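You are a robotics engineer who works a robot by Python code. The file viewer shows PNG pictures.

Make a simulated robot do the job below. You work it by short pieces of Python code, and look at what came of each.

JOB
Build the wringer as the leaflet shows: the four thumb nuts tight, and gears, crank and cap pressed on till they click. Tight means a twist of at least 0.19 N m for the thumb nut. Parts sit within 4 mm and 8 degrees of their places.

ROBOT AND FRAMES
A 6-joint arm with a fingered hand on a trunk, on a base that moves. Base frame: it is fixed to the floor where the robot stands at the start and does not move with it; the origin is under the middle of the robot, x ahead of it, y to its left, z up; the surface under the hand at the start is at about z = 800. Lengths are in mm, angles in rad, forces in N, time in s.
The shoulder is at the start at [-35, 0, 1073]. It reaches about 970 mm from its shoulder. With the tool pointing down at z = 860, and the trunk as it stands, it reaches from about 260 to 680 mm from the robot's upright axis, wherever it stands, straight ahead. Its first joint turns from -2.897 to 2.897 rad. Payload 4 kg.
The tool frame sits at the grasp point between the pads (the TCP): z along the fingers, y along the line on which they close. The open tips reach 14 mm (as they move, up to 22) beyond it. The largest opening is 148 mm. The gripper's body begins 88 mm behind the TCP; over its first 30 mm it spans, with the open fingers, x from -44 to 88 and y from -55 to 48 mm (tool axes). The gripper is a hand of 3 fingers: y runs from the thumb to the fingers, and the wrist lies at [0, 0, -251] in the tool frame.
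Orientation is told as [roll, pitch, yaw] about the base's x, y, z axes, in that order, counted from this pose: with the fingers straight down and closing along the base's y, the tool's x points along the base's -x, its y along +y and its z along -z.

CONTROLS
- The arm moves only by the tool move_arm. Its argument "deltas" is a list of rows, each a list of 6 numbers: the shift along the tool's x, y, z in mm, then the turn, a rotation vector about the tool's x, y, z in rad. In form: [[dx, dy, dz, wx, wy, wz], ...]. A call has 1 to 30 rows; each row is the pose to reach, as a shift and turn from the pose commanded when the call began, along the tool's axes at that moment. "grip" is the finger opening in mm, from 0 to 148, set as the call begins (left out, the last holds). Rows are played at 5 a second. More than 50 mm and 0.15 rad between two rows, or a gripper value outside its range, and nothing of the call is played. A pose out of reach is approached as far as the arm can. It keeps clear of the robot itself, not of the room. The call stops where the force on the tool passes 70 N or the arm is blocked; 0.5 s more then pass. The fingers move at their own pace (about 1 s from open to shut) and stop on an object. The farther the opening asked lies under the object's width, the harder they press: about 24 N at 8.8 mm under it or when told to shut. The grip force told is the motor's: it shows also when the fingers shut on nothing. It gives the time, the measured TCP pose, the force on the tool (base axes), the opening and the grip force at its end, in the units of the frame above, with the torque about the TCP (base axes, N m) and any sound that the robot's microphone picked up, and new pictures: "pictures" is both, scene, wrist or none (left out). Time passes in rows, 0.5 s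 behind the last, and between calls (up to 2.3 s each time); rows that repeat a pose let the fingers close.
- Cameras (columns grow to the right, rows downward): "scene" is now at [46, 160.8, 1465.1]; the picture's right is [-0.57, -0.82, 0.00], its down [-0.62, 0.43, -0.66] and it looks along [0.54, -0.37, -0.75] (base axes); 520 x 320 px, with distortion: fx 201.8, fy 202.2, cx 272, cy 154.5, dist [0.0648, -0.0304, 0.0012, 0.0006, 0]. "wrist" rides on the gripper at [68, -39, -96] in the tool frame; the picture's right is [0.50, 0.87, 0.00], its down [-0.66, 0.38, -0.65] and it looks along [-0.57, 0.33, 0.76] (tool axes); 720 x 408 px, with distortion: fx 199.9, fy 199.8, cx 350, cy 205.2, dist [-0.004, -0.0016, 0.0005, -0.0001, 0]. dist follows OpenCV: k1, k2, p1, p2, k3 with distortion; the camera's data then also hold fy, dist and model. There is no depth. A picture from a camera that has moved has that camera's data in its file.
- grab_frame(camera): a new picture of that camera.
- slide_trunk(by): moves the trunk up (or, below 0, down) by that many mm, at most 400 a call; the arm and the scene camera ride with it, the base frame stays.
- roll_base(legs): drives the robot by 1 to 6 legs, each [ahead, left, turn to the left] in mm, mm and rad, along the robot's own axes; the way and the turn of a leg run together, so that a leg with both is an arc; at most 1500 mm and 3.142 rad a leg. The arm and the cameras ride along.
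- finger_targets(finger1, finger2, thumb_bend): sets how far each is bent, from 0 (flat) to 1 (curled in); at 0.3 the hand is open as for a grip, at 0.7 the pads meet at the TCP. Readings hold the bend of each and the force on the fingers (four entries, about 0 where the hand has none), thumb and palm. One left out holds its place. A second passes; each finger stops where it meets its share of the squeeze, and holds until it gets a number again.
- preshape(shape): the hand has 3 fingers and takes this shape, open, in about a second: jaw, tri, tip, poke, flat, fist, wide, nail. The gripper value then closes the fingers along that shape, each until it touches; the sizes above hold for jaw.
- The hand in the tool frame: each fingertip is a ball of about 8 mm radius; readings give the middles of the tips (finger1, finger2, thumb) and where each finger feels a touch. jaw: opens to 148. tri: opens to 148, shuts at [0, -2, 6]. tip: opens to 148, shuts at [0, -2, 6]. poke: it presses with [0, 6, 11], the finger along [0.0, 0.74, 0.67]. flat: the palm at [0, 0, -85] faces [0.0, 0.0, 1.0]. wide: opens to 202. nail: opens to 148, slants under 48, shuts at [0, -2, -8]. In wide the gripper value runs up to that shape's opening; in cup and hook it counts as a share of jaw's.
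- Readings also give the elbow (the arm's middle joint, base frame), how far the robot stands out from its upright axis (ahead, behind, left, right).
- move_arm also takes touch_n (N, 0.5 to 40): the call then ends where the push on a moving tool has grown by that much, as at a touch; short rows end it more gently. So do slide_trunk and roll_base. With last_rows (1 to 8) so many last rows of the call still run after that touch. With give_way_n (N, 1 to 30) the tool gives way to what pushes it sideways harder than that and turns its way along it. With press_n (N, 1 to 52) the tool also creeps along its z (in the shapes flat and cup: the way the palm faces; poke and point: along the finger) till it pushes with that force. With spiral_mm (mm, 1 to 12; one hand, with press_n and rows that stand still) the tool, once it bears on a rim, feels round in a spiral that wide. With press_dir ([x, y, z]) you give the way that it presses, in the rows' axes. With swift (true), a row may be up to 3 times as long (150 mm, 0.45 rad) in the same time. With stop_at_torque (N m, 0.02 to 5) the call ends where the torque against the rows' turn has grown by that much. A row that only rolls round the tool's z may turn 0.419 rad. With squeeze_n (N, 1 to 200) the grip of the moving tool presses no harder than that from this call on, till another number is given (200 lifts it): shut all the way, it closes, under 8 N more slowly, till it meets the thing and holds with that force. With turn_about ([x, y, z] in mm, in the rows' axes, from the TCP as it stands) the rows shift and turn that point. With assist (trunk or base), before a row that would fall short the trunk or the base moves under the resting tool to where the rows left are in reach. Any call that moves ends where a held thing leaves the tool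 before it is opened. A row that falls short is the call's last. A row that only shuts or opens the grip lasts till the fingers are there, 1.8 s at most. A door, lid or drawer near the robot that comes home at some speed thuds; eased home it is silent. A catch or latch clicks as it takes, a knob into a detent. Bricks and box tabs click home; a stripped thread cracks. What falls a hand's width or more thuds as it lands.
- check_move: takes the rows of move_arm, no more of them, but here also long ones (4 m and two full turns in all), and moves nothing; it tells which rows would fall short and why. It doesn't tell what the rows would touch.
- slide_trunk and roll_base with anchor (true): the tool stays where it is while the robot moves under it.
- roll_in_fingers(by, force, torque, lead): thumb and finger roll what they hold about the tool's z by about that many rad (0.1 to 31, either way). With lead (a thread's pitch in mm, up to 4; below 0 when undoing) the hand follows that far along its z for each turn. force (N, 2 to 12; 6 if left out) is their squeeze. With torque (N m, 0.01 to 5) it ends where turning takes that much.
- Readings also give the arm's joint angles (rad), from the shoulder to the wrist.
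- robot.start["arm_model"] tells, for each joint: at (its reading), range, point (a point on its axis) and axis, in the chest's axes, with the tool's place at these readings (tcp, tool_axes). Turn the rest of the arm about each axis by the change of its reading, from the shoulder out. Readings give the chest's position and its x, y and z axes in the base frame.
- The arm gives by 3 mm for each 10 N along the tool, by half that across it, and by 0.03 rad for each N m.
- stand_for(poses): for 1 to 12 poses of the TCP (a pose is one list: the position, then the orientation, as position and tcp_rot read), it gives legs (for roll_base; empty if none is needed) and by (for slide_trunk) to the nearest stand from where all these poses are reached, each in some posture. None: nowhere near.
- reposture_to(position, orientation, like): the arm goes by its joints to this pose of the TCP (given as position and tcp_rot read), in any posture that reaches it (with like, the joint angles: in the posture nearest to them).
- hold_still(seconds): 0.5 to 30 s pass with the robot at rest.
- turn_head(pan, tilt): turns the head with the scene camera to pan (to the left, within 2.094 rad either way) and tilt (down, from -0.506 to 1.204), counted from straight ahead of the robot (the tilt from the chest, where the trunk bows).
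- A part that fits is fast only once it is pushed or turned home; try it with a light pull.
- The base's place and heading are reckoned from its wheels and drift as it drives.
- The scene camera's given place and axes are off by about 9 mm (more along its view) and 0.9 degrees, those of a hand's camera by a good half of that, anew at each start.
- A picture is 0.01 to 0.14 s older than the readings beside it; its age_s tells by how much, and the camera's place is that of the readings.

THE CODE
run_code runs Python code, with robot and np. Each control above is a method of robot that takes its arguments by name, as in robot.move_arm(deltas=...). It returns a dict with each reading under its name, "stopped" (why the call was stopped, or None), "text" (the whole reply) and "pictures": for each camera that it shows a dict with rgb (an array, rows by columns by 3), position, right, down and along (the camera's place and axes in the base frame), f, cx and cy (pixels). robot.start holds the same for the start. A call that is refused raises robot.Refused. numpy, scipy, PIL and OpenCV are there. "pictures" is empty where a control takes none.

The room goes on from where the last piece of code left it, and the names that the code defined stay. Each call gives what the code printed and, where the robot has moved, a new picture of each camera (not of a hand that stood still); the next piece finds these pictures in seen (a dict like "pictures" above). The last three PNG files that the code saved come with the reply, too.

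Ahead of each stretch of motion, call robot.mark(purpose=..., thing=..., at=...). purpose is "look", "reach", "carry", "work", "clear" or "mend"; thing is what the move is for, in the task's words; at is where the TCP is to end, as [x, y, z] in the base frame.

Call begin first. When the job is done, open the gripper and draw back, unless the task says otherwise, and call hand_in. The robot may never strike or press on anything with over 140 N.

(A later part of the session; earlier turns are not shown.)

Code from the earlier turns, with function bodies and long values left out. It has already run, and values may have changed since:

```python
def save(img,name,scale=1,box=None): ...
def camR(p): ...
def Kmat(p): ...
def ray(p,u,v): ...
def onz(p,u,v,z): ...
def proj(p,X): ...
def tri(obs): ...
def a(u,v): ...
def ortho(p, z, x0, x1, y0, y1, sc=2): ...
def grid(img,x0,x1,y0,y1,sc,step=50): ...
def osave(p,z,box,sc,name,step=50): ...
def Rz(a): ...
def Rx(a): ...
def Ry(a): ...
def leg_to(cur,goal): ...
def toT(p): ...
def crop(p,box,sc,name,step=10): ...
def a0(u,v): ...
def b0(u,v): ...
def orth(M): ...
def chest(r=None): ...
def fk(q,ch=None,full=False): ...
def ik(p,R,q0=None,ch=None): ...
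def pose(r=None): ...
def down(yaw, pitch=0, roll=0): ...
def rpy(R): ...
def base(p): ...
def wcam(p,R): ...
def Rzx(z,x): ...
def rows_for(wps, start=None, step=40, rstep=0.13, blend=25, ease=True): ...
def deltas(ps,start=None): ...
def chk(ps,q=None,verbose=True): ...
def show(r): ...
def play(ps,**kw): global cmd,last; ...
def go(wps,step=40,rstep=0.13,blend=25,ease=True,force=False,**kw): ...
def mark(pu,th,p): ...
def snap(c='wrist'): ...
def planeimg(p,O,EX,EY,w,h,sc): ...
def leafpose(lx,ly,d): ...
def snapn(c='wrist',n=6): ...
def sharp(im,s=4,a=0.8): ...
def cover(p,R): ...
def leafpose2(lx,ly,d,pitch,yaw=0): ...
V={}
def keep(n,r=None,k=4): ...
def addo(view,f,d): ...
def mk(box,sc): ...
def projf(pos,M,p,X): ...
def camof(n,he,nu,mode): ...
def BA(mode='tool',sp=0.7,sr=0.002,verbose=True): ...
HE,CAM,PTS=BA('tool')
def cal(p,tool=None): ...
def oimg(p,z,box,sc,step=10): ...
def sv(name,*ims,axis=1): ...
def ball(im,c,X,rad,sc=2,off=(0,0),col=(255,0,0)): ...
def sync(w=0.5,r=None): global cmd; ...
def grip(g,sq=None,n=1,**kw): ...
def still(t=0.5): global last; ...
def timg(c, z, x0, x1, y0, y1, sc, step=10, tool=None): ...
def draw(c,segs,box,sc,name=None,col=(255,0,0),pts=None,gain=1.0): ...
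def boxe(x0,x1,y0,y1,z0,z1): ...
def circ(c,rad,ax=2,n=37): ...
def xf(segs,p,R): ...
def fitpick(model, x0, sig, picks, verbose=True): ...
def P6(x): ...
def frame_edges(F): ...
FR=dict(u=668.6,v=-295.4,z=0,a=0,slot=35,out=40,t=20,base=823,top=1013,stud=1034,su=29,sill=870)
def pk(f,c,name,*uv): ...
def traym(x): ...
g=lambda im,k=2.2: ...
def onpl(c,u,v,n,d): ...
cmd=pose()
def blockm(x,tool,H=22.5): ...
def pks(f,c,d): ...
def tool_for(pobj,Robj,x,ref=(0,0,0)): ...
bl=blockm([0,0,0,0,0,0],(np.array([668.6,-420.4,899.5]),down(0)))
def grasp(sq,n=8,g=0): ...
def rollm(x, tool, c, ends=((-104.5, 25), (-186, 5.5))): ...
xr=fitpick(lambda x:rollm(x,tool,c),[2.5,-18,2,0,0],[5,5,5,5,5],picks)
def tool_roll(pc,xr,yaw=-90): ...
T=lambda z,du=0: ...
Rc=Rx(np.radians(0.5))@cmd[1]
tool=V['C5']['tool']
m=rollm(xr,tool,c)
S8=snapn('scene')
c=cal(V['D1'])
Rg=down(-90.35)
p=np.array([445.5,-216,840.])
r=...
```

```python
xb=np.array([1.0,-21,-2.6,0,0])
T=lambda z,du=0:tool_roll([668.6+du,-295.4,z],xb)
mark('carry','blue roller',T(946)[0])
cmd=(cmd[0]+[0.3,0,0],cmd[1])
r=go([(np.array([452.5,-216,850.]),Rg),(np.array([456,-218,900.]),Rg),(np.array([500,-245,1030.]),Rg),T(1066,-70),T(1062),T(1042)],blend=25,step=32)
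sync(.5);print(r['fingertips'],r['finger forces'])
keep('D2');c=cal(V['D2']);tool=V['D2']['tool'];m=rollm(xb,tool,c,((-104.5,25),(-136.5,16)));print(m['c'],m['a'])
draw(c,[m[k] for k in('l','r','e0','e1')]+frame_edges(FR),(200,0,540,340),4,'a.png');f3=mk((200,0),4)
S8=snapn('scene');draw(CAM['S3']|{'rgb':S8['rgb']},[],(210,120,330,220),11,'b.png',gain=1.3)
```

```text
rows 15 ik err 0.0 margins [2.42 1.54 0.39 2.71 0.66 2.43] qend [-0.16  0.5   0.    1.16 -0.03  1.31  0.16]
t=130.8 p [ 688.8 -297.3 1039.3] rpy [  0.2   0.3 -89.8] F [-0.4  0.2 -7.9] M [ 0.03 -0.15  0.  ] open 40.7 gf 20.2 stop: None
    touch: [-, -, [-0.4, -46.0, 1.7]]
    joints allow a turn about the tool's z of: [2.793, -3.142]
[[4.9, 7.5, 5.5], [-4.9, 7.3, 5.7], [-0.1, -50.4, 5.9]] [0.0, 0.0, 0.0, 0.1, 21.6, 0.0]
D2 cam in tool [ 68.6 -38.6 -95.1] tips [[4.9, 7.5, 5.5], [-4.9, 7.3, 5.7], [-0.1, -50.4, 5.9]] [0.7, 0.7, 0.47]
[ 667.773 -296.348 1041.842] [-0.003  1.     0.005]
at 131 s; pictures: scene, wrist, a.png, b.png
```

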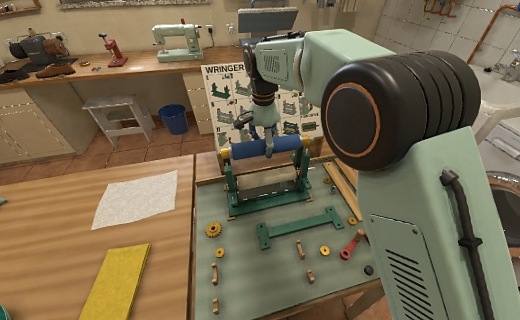

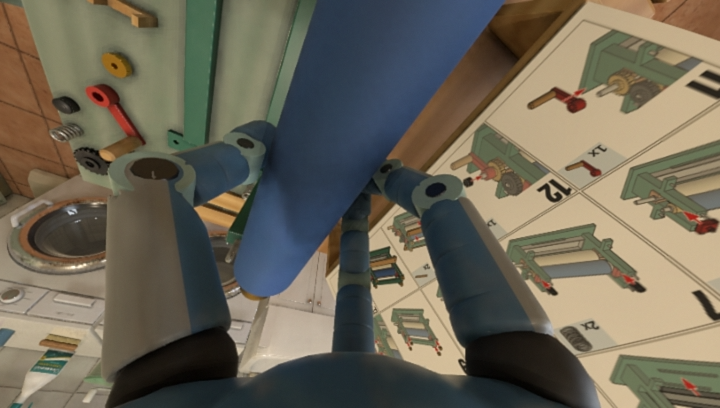

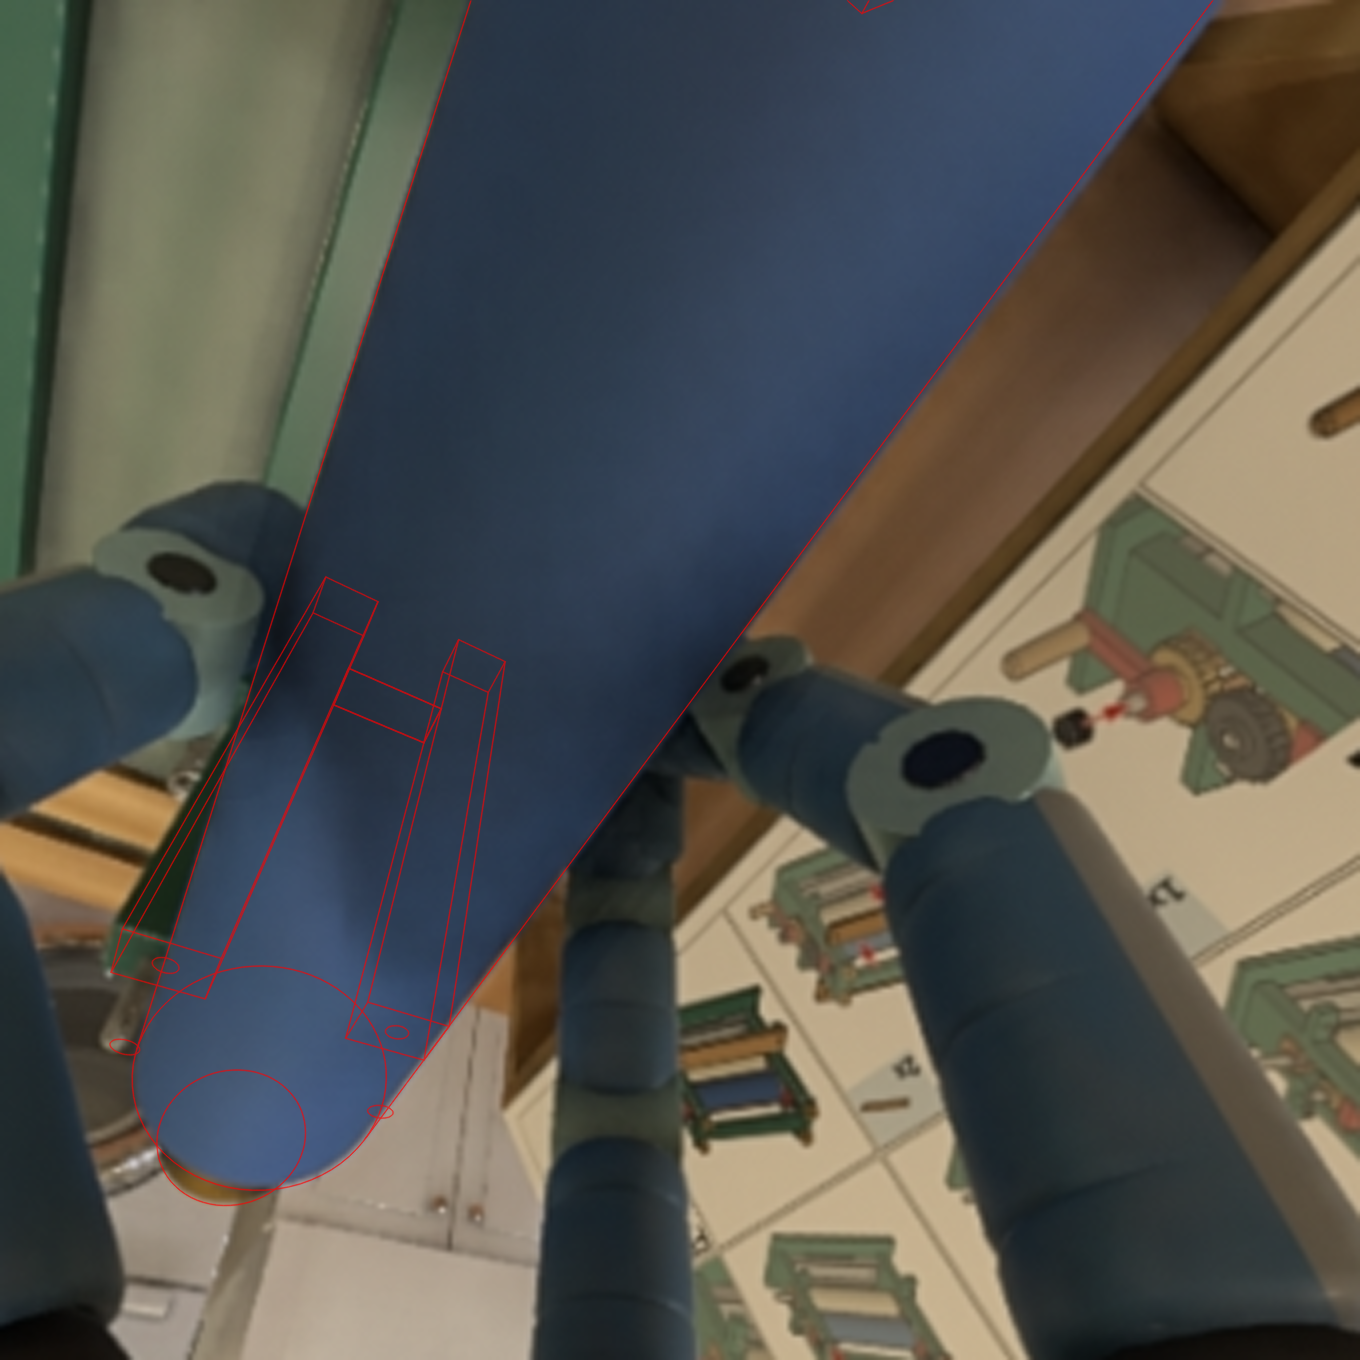

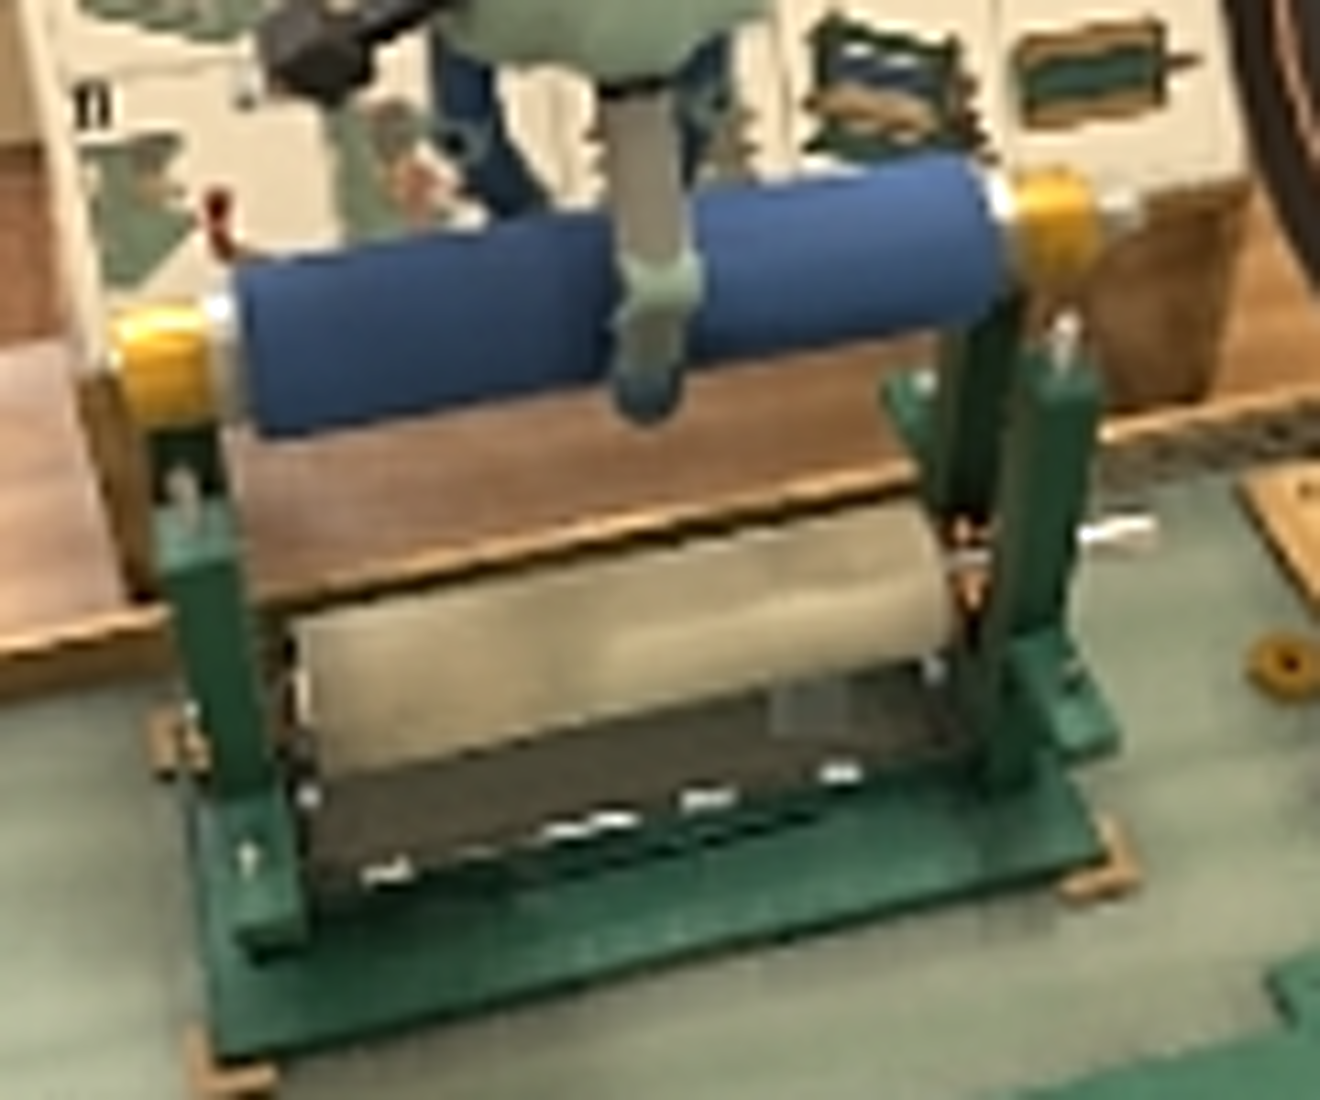

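```python
p=cmd[0]+[-0.2,0.5,0];Rc=cmd[1]
r=go([(p+[0,0,-3],Rc),(np.array([p[0],p[1],936.]),Rc)],step=5,blend=1,ease=False,touch_n=8)
print(r['fingertips'],r['finger forces'])
keep('D3');c=cal(V['D3']);tool=V['D3']['tool'];m=rollm(xb,tool,c,((-104.5,25),(-136.5,16)));print(m['c'],m['a'])
draw(c,[m[k] for k in('l','r','e0','e1')],(200,0,540,340),4,'a.png');f3=mk((200,0),4)
S8=snapn('scene');draw(CAM['S3']|{'rgb':S8['rgb']},[],(210,120,330,220),11,'b.png',gain=1.3)
```

```text
rows 21 ik err 0.0 margins [2.7  1.47 1.14 2.84 0.71 2.84] qend [-0.15  0.59  0.    1.32 -0.03  1.07  0.16]
t=135.7 p [ 689.  -296.6  944.1] rpy [  0.1   0.3 -89.8] F [-1.7 -0.3 -5.1] M [-0.02 -0.1   0.01] open 41.0 gf 20.1 stop: stopped in row 21: the force on the tool changed by as much as was asked; the commanded pose now lies on the row's line, as far along as the tool got
    touch: [-, -, [-0.8, -46.6, 0.5]]
    joints allow a turn about the tool's z of: [2.793, -3.142]
    stopped in row 21: the force on the tool changed by as much as was asked; the commanded pose now lies on the row's line, as far along as the tool got
[[5.3, 5.8, 5.5], [-4.9, 6.5, 6.6], [-0.1, -50.4, 5.9]] [0.0, 0.0, 0.1, 0.0, 21.9, 0.0]
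D3 cam in tool [ 67.8 -40.5 -95.9] tips [[5.3, 5.8, 5.5], [-4.9, 6.5, 6.6], [-0.1, -50.4, 5.9]] [0.7, 0.7, 0.47]
[ 667.98  -295.678  946.663] [-0.003  1.     0.005]
at 136 s; pictures: scene, wrist, a.png, b.png
```

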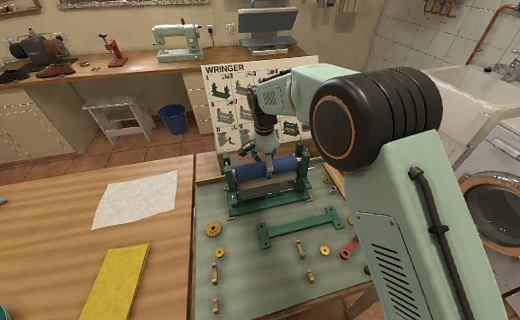

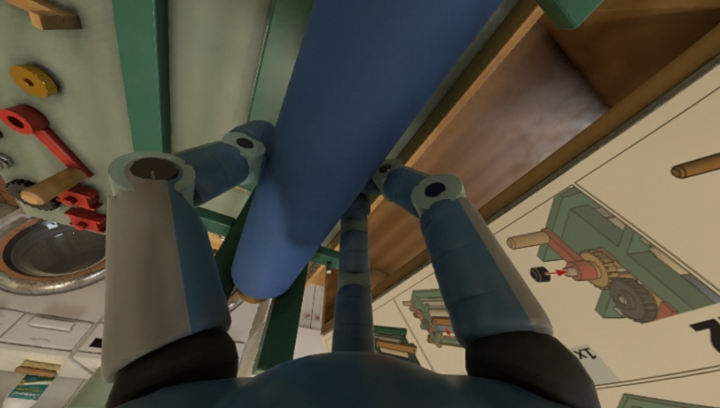

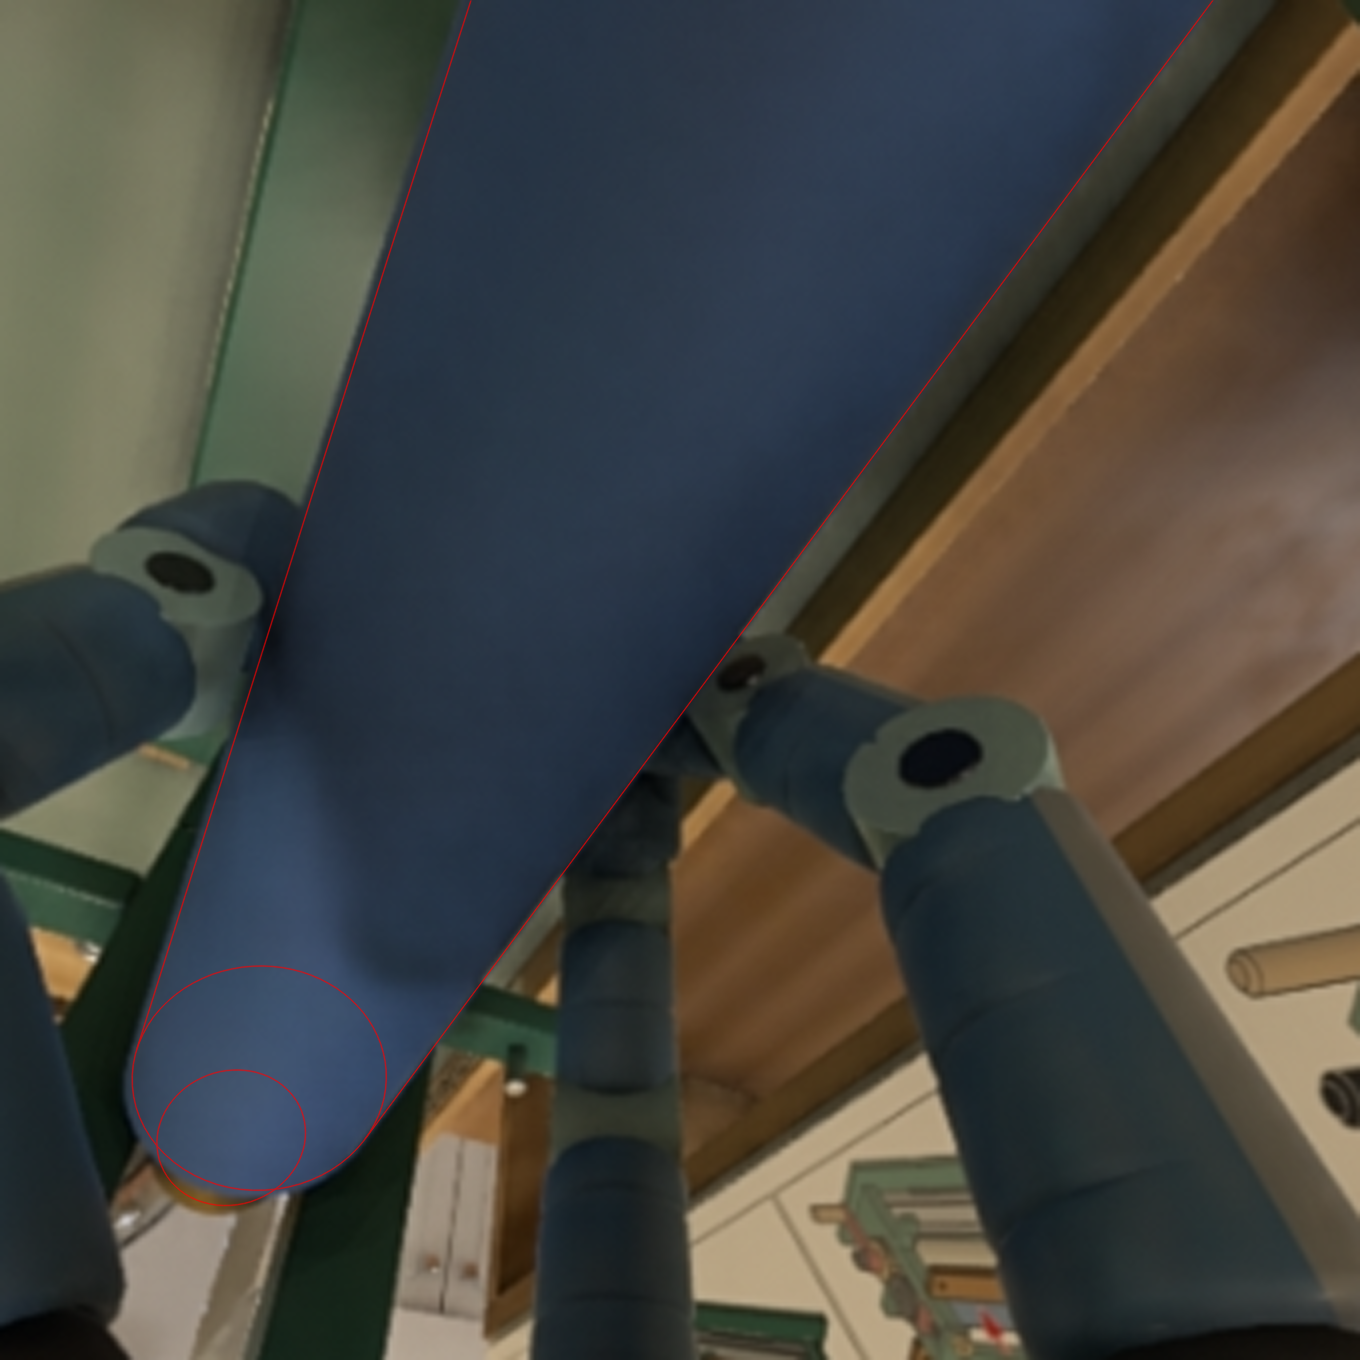

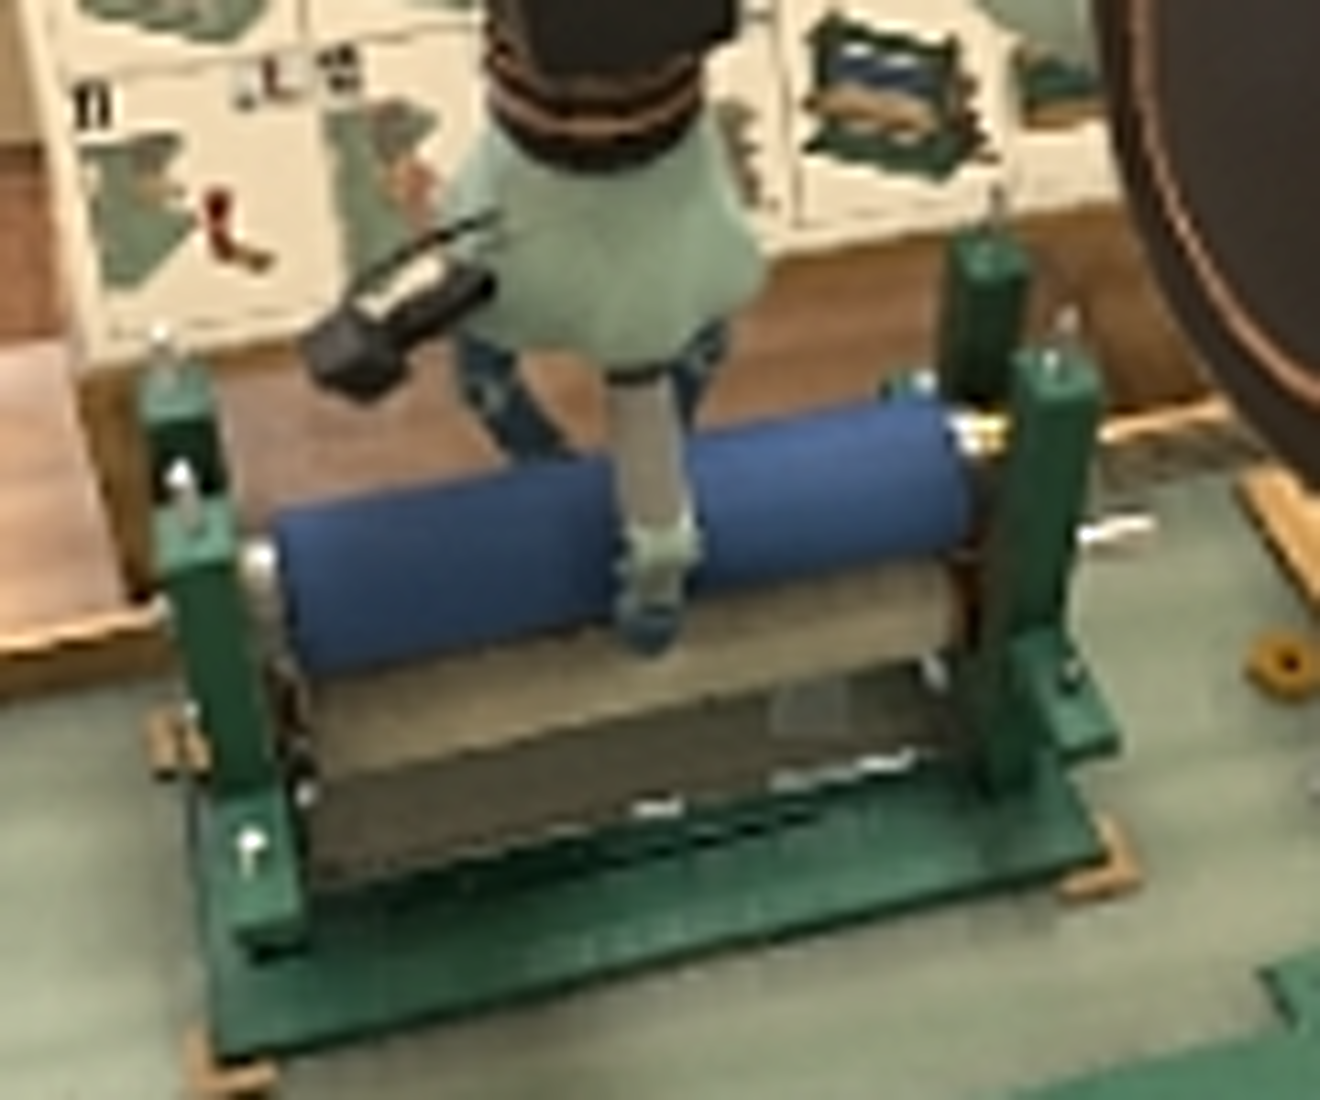

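```python
mark('clear','blue roller',[689,-297,1005])
r=play([cmd]*2,grip=88)
sync(1)
mark('reach','red block',[412,-555,828])
r=go([(cmd[0]+[0,0,62],cmd[1]),(np.array([520,-330,1010.]),down(-70)),(np.array([405,-540,975.]),down(-8)),(np.array([405,-560,925.]),down(0))],blend=40,step=45)
sync(.5)
keep('E1');c=cal(V['E1'])
sv('a.png',oimg(c,824,(300,500,-680,-420),5,5))
f3=crop(V['E1'],(180,0,520,260),4,'b.png');print(c['position'])
```

```text
t=137.3 p [ 688.9 -296.6  944.1] rpy [  0.    0.2 -89.9] F [-0.8  0.   0.7] M [0.02 0.   0.03] open 89.0 gf 0.0 stop: None
    mean force: [-0.79, -0.28, -1.26]
    touch: [-, -, [0.4, -46.6, -0.4]]
    joints allow a turn about the tool's z of: [2.793, -3.142]
rows 16 ik err 0.0 margins [2.33 1.42 0.31 2.72 0.81 0.78] qend [ 0.54  0.09  0.    2.26  0.14  0.66 -2.22]
t=141.1 p [ 404.5 -559.4  924.8] rpy [ 0.1  0.1 -0.3] F [ 0.4 -0.3 -0.2] M [-0.01 -0.01 -0.02] open 87.9 gf 0.1 stop: None
    joints allow a turn about the tool's z of: [5.236, -0.698]
E1 cam in tool [ 69.  -40.3 -95.6] tips [[45.3, 26.5, 6.2], [-44.7, 26.1, 6.2], [0.1, -51.9, 6.6]] [0.46, 0.46, 0.46]
[ 344.605 -593.181 1019.714]
at 141 s; pictures: scene, wrist, a.png, b.png
```

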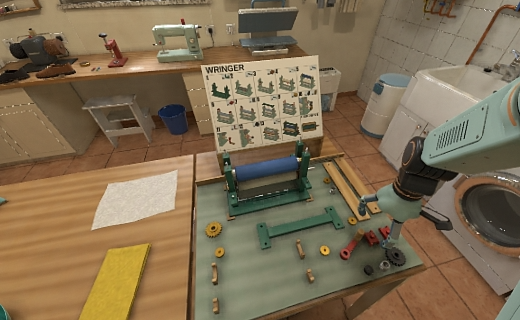

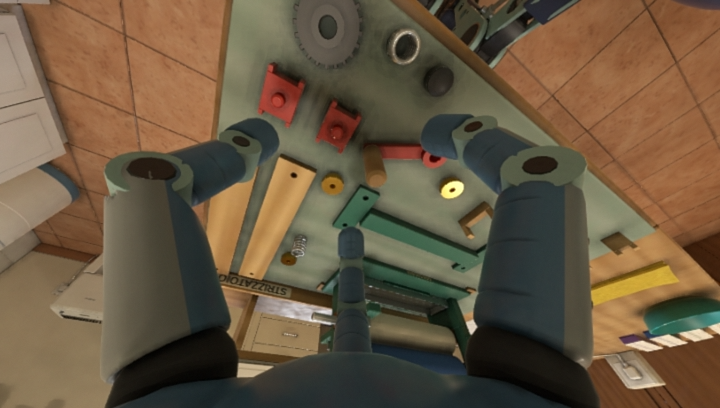

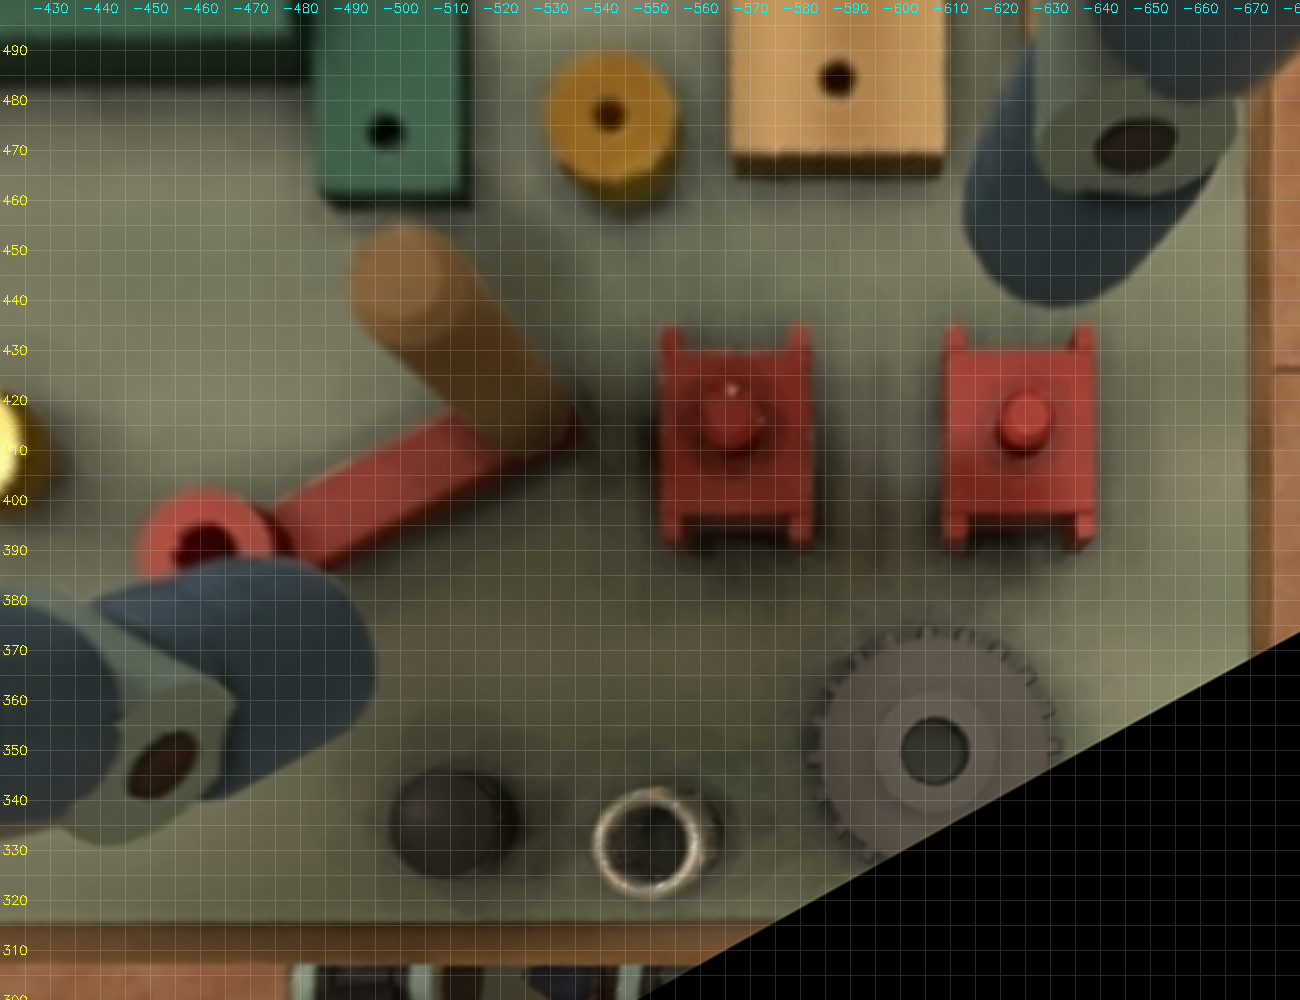

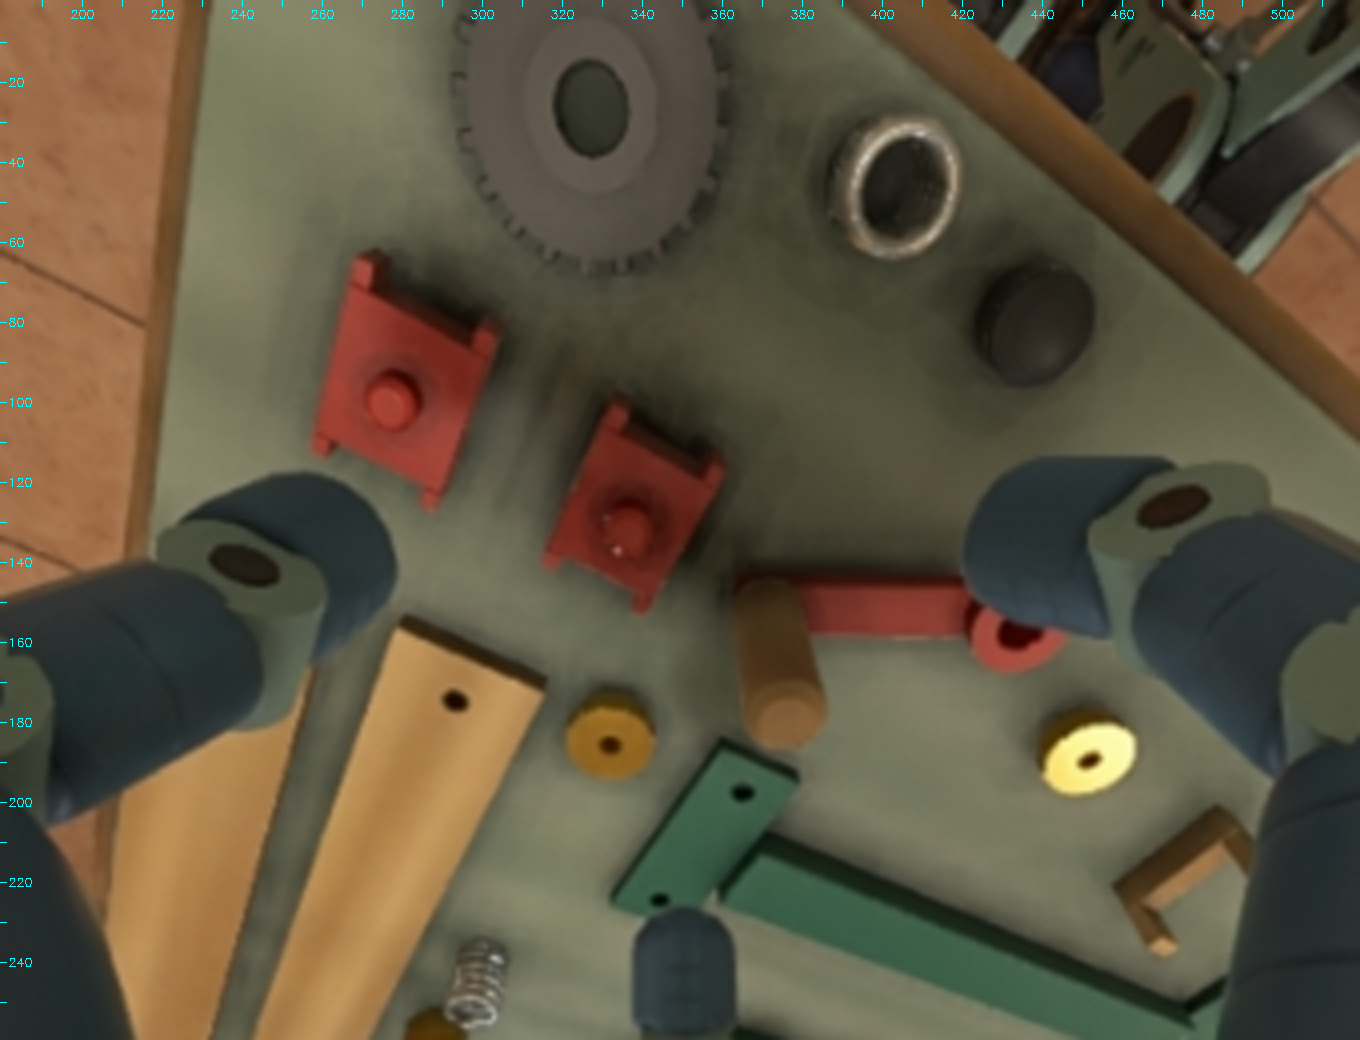

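```python
addo('E1',f3,dict(nut3=(611,745),nut2=(1089,760),bRN=(743,792),bRF=(660,900),s1N=(455,700),peg1=(629,529),peg2=(393,404),gearK=(592,108),spr2=(902,186),cap=(1038,328),crH=(785,722),crB=(1021,634),spr1=(473,1012)))
fa=crop(V['A7'],(40,50,170,190),9,'a.png')
fb=crop(V['C3'],(215,240,345,325),10,'b.png')
V['C3old']=None
fc=crop(V['C1'],(220,235,340,325),10,'c.png')
```

```text
at 141 s; pictures: a.png, b.png, c.png
```

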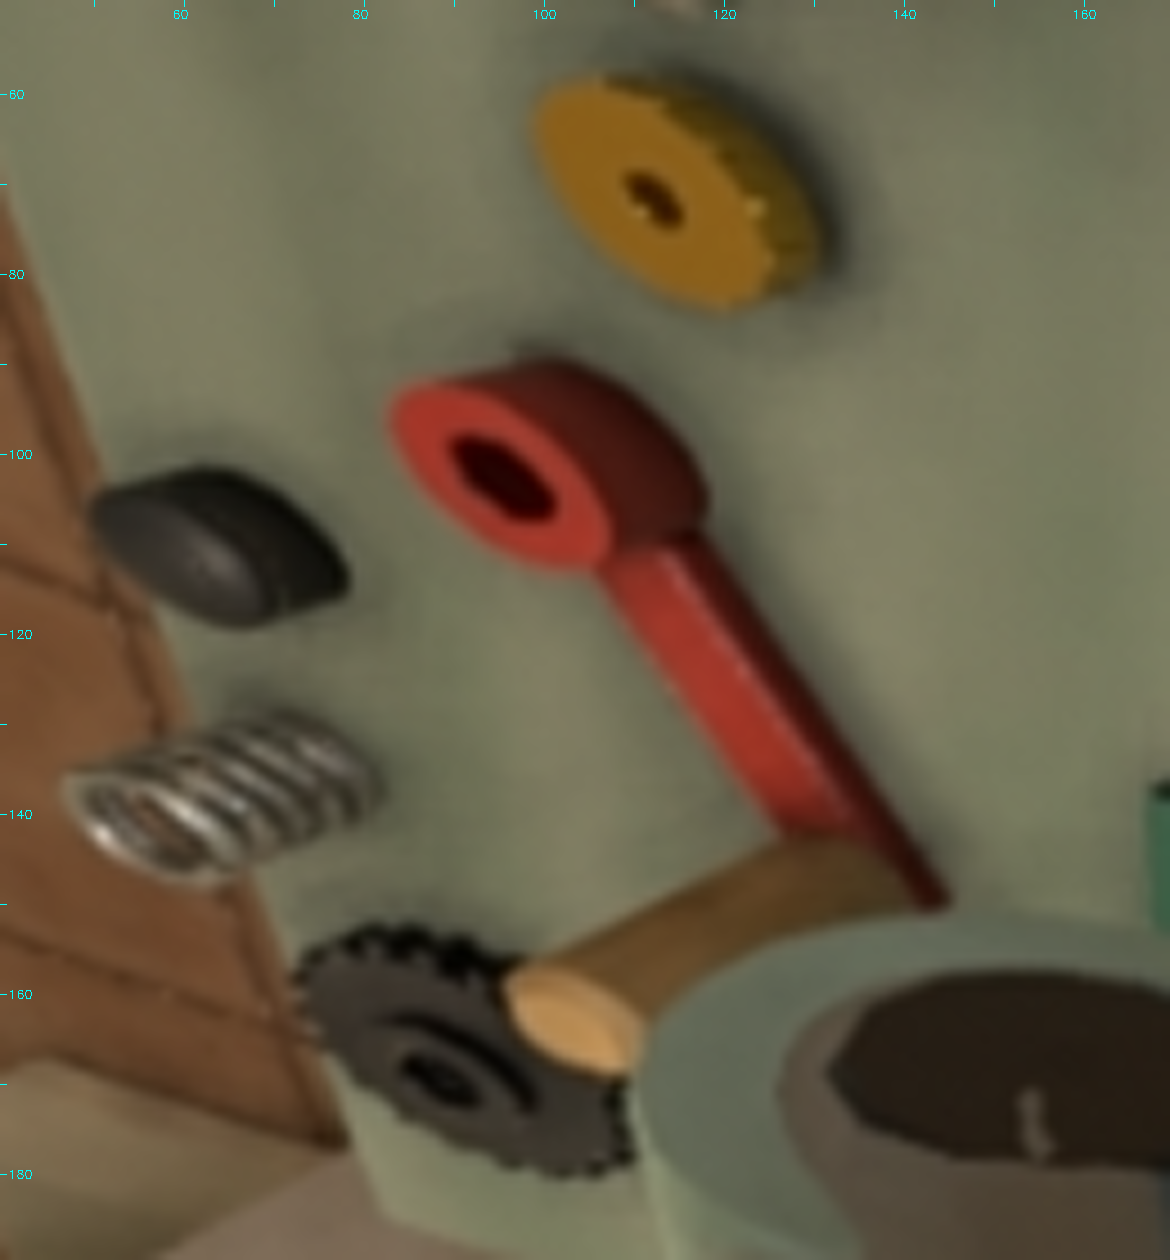

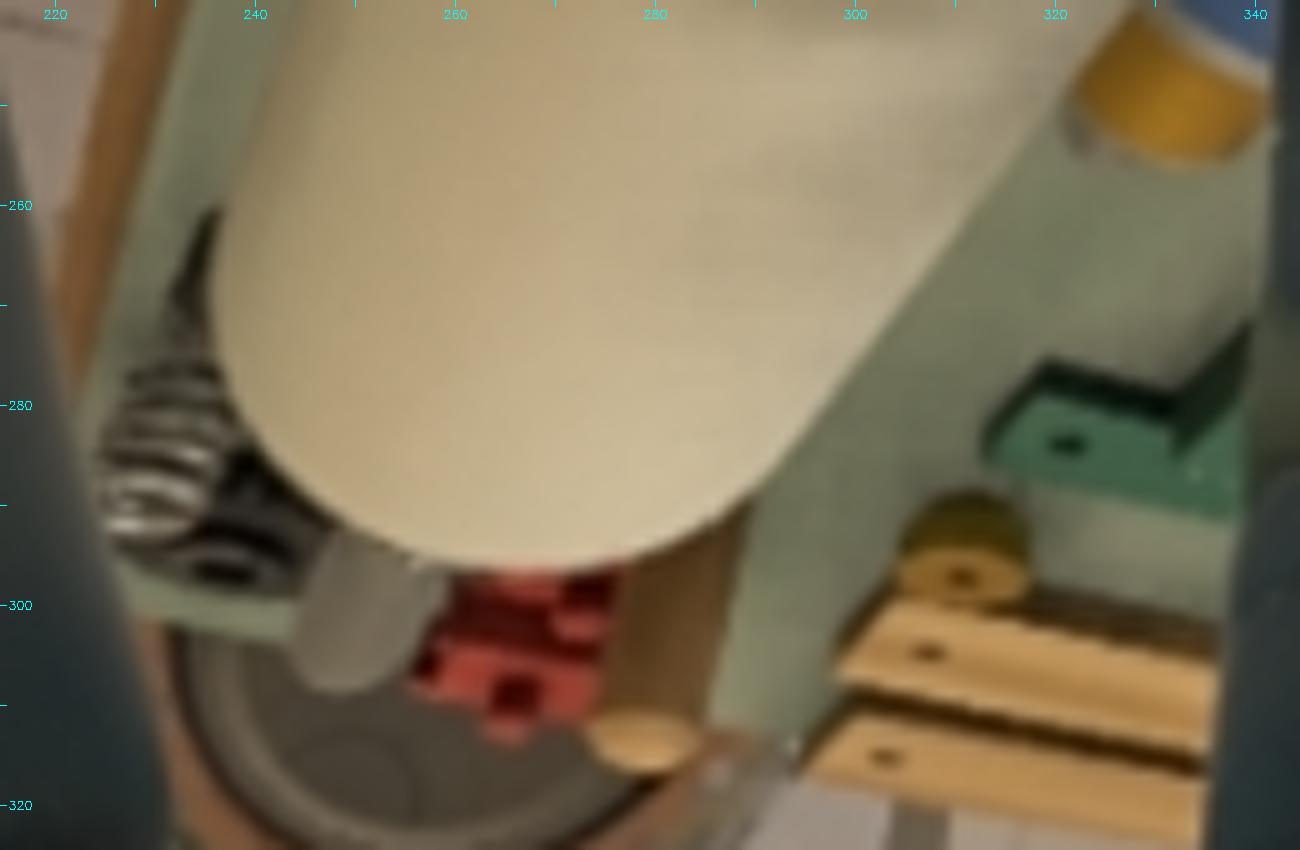

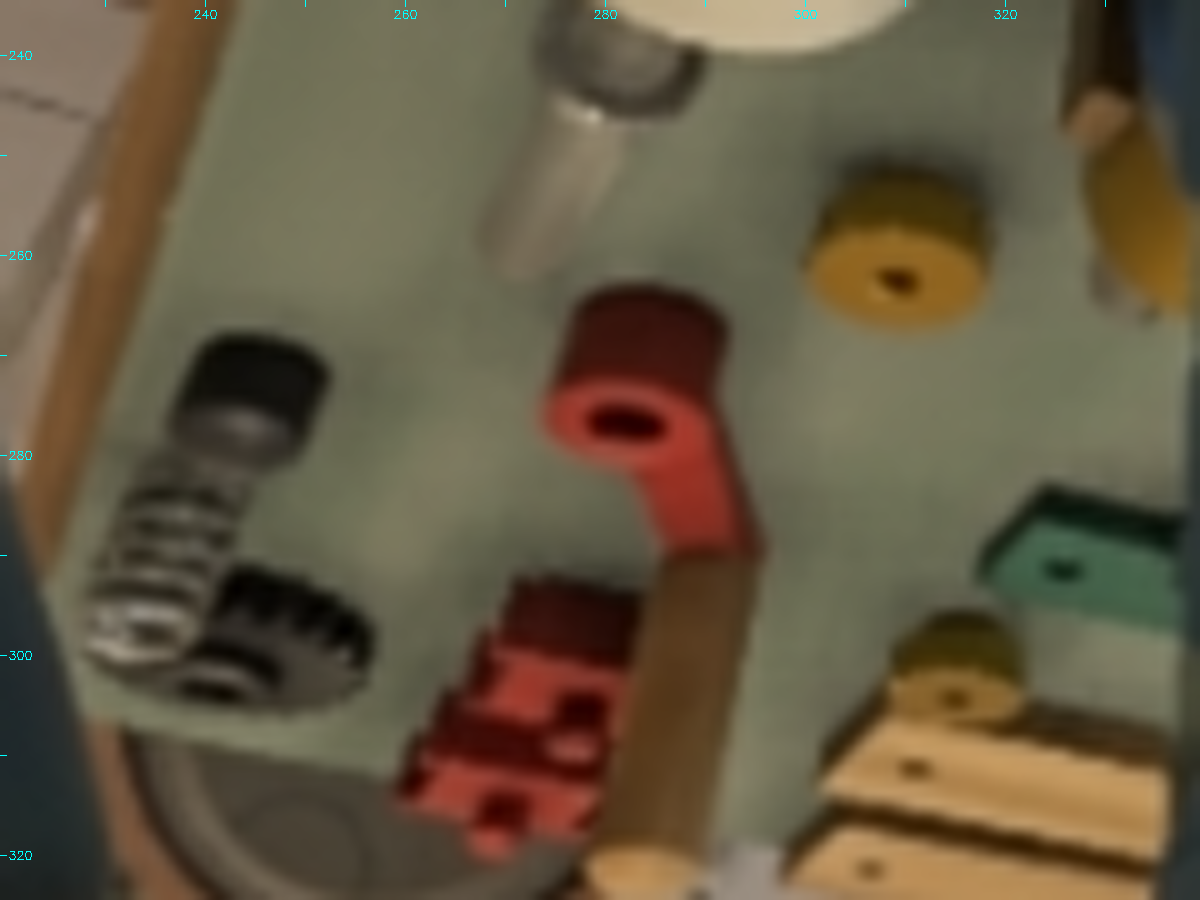

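```python
addo('A7',fa,dict(nut2=(654,199),crB=(504,477),spr2=(147,828),gearK=(439,1080),crH=(577,1023)))
addo('C3',fb,dict(bRN=(1068,444),nut3=(963,577),s1N=(930,652),s2N=(886,757),peg2=(510,728),crH=(643,745),gearK=(228,570)))
addo('C1',fc,dict(nut2=(897,280),crB=(626,424),bRN=(1063,570),nut3=(955,698),s1N=(916,769),s2N=(870,868),peg1=(570,746),peg2=(492,843),crH=(640,875),spr2=(140,632),gearK=(212,690)))
del V['C3old']
HE_old=HE.copy()
HE,CAM,PTS=BA('tool')
for k,v in PTS.items():
    if not k.startswith('lf'): print(k,v.round(1),end='; ')
c=CAM['E1']
sv('a.png',oimg(CAM['C1'],824,(300,460,-680,-420),5,5),oimg(CAM['E1'],824,(300,460,-680,-420),5,5),axis=0)
```

```text
tool cost 154 he [-7.67  5.07  1.24] [-0.008 -0.008  0.013] sd [0.43 0.5  0.91] [0.001 0.002 0.001]
   A1 [ 0.1 -0.2  0. ] [-0.4 -1.  -1.5] rms 0.56 []
   A2 [-0.1  0.4 -0.3] [ 0.7  0.  -0.6] rms 0.12 []
   A7 [ 0.3 -0.2  0.1] [-0.2 -0.2  1.7] rms 0.17 []
   B1 [ 0.2 -0.1  0. ] [ 0.1 -0.1  0.5] rms 0.09 []
   B4 [-0.5 -0.3 -0.1] [-0. -0.  0.] rms 0.09 []
   B7 [-0.3 -0.3 -0.3] [-0.3  0.1  0.2] rms 0.08 []
   B9 [ 0.1  0.2 -0.2] [ 0.   0.1 -0.2] rms 0.15 []
   C1 [-0.1  0.   0.3] [-0.4  0.3 -0.3] rms 0.27 []
   C3 [-0.   0.1 -0.2] [ 0.5  0.2 -0. ] rms 0.13 []
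   E1 [0.7 0.3 0.2] [ 0.2 -1.6 -1.3] rms 0.21 []
   L1 [0.1 0.4 0.1] [ 0.7 -1.   0.6] rms 0.06 []
   L2 [ 0.6 -0.4  0.1] [ 0.2  1.2 -1.2] rms 0.06 []
   L3 [-0.6 -0.4 -0.3] [-2.1  1.3  0.4] rms 0.07 []
   S3 [ 15.4   0.7 -23.8] [ 0.7 -2.9 -1.9] rms 0.23 []
   W0 [-0.3  5.2  2.7] [ 4.3 -2.5 -1. ] rms 0.18 []
   W2 [-0.6  0.3  0.5] [1.8 0.9 1.1] rms 0.13 []
nut3 [ 477.7 -541.5  824. ]; nut2 [ 413.1 -410.1  823.8]; bRN [ 478.4 -493.8  818.3]; bRF [ 536.6 -493.9  818.3]; cFR [ 587.3 -451.   818.8]; spr1 [ 605.5 -537.8  839.3]; bLN [ 479.1 -243.9  818.3]; bLF [ 536.9 -243.4  818.9]; gearY [ 503.6 -164.9  825.1]; nut1 [ 489.5 -105.7  825. ]; tNR [ 511.6 -112.6  826.7]; tNL [515.3 -57.5 826.4]; cFL [ 592.3 -137.   816.6]; pinFL [ 602.7 -169.9  922.7]; pinBL [ 735.6 -171.   922.5]; stFL [ 639.8 -170.4 1032.1]; pinFR [ 603.1 -421.1  922.6]; stFR [ 639.  -420.5 1033.4]; stBR [ 700.4 -420.5 1029.9]; pinBR [ 729.5 -407.5  925.1]; rNR [ 638.  -354.5  823.3]; rFR [ 698.3 -354.5  826.9]; stBL [ 697.9 -170.4 1033.6]; tFR [ 740.9 -116.4  828.5]; cBL [ 746.5 -138.3  818.8]; rNL [ 637.4 -235.6  825.9]; rFL [ 700.5 -236.8  820.9]; s1N [ 487.7 -587.2  820.3]; s2N [ 500.4 -647.9  819.7]; s2F [ 749.5 -648.1  821.6]; nut4 [ 659.4 -540.7  823.3]; s1F [ 738.1 -587.1  820.3]; peg1 [ 412.1 -567.6  836.3]; peg2 [ 412.  -622.5  836.8]; gearK [ 350.  -606.5  824.3]; spr2 [ 332.5 -552.6  837.2]; crH [ 421.1 -522.3  870.9]; crB [ 389.9 -462.6  827.9];
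at 141 s; pictures: a.png
```

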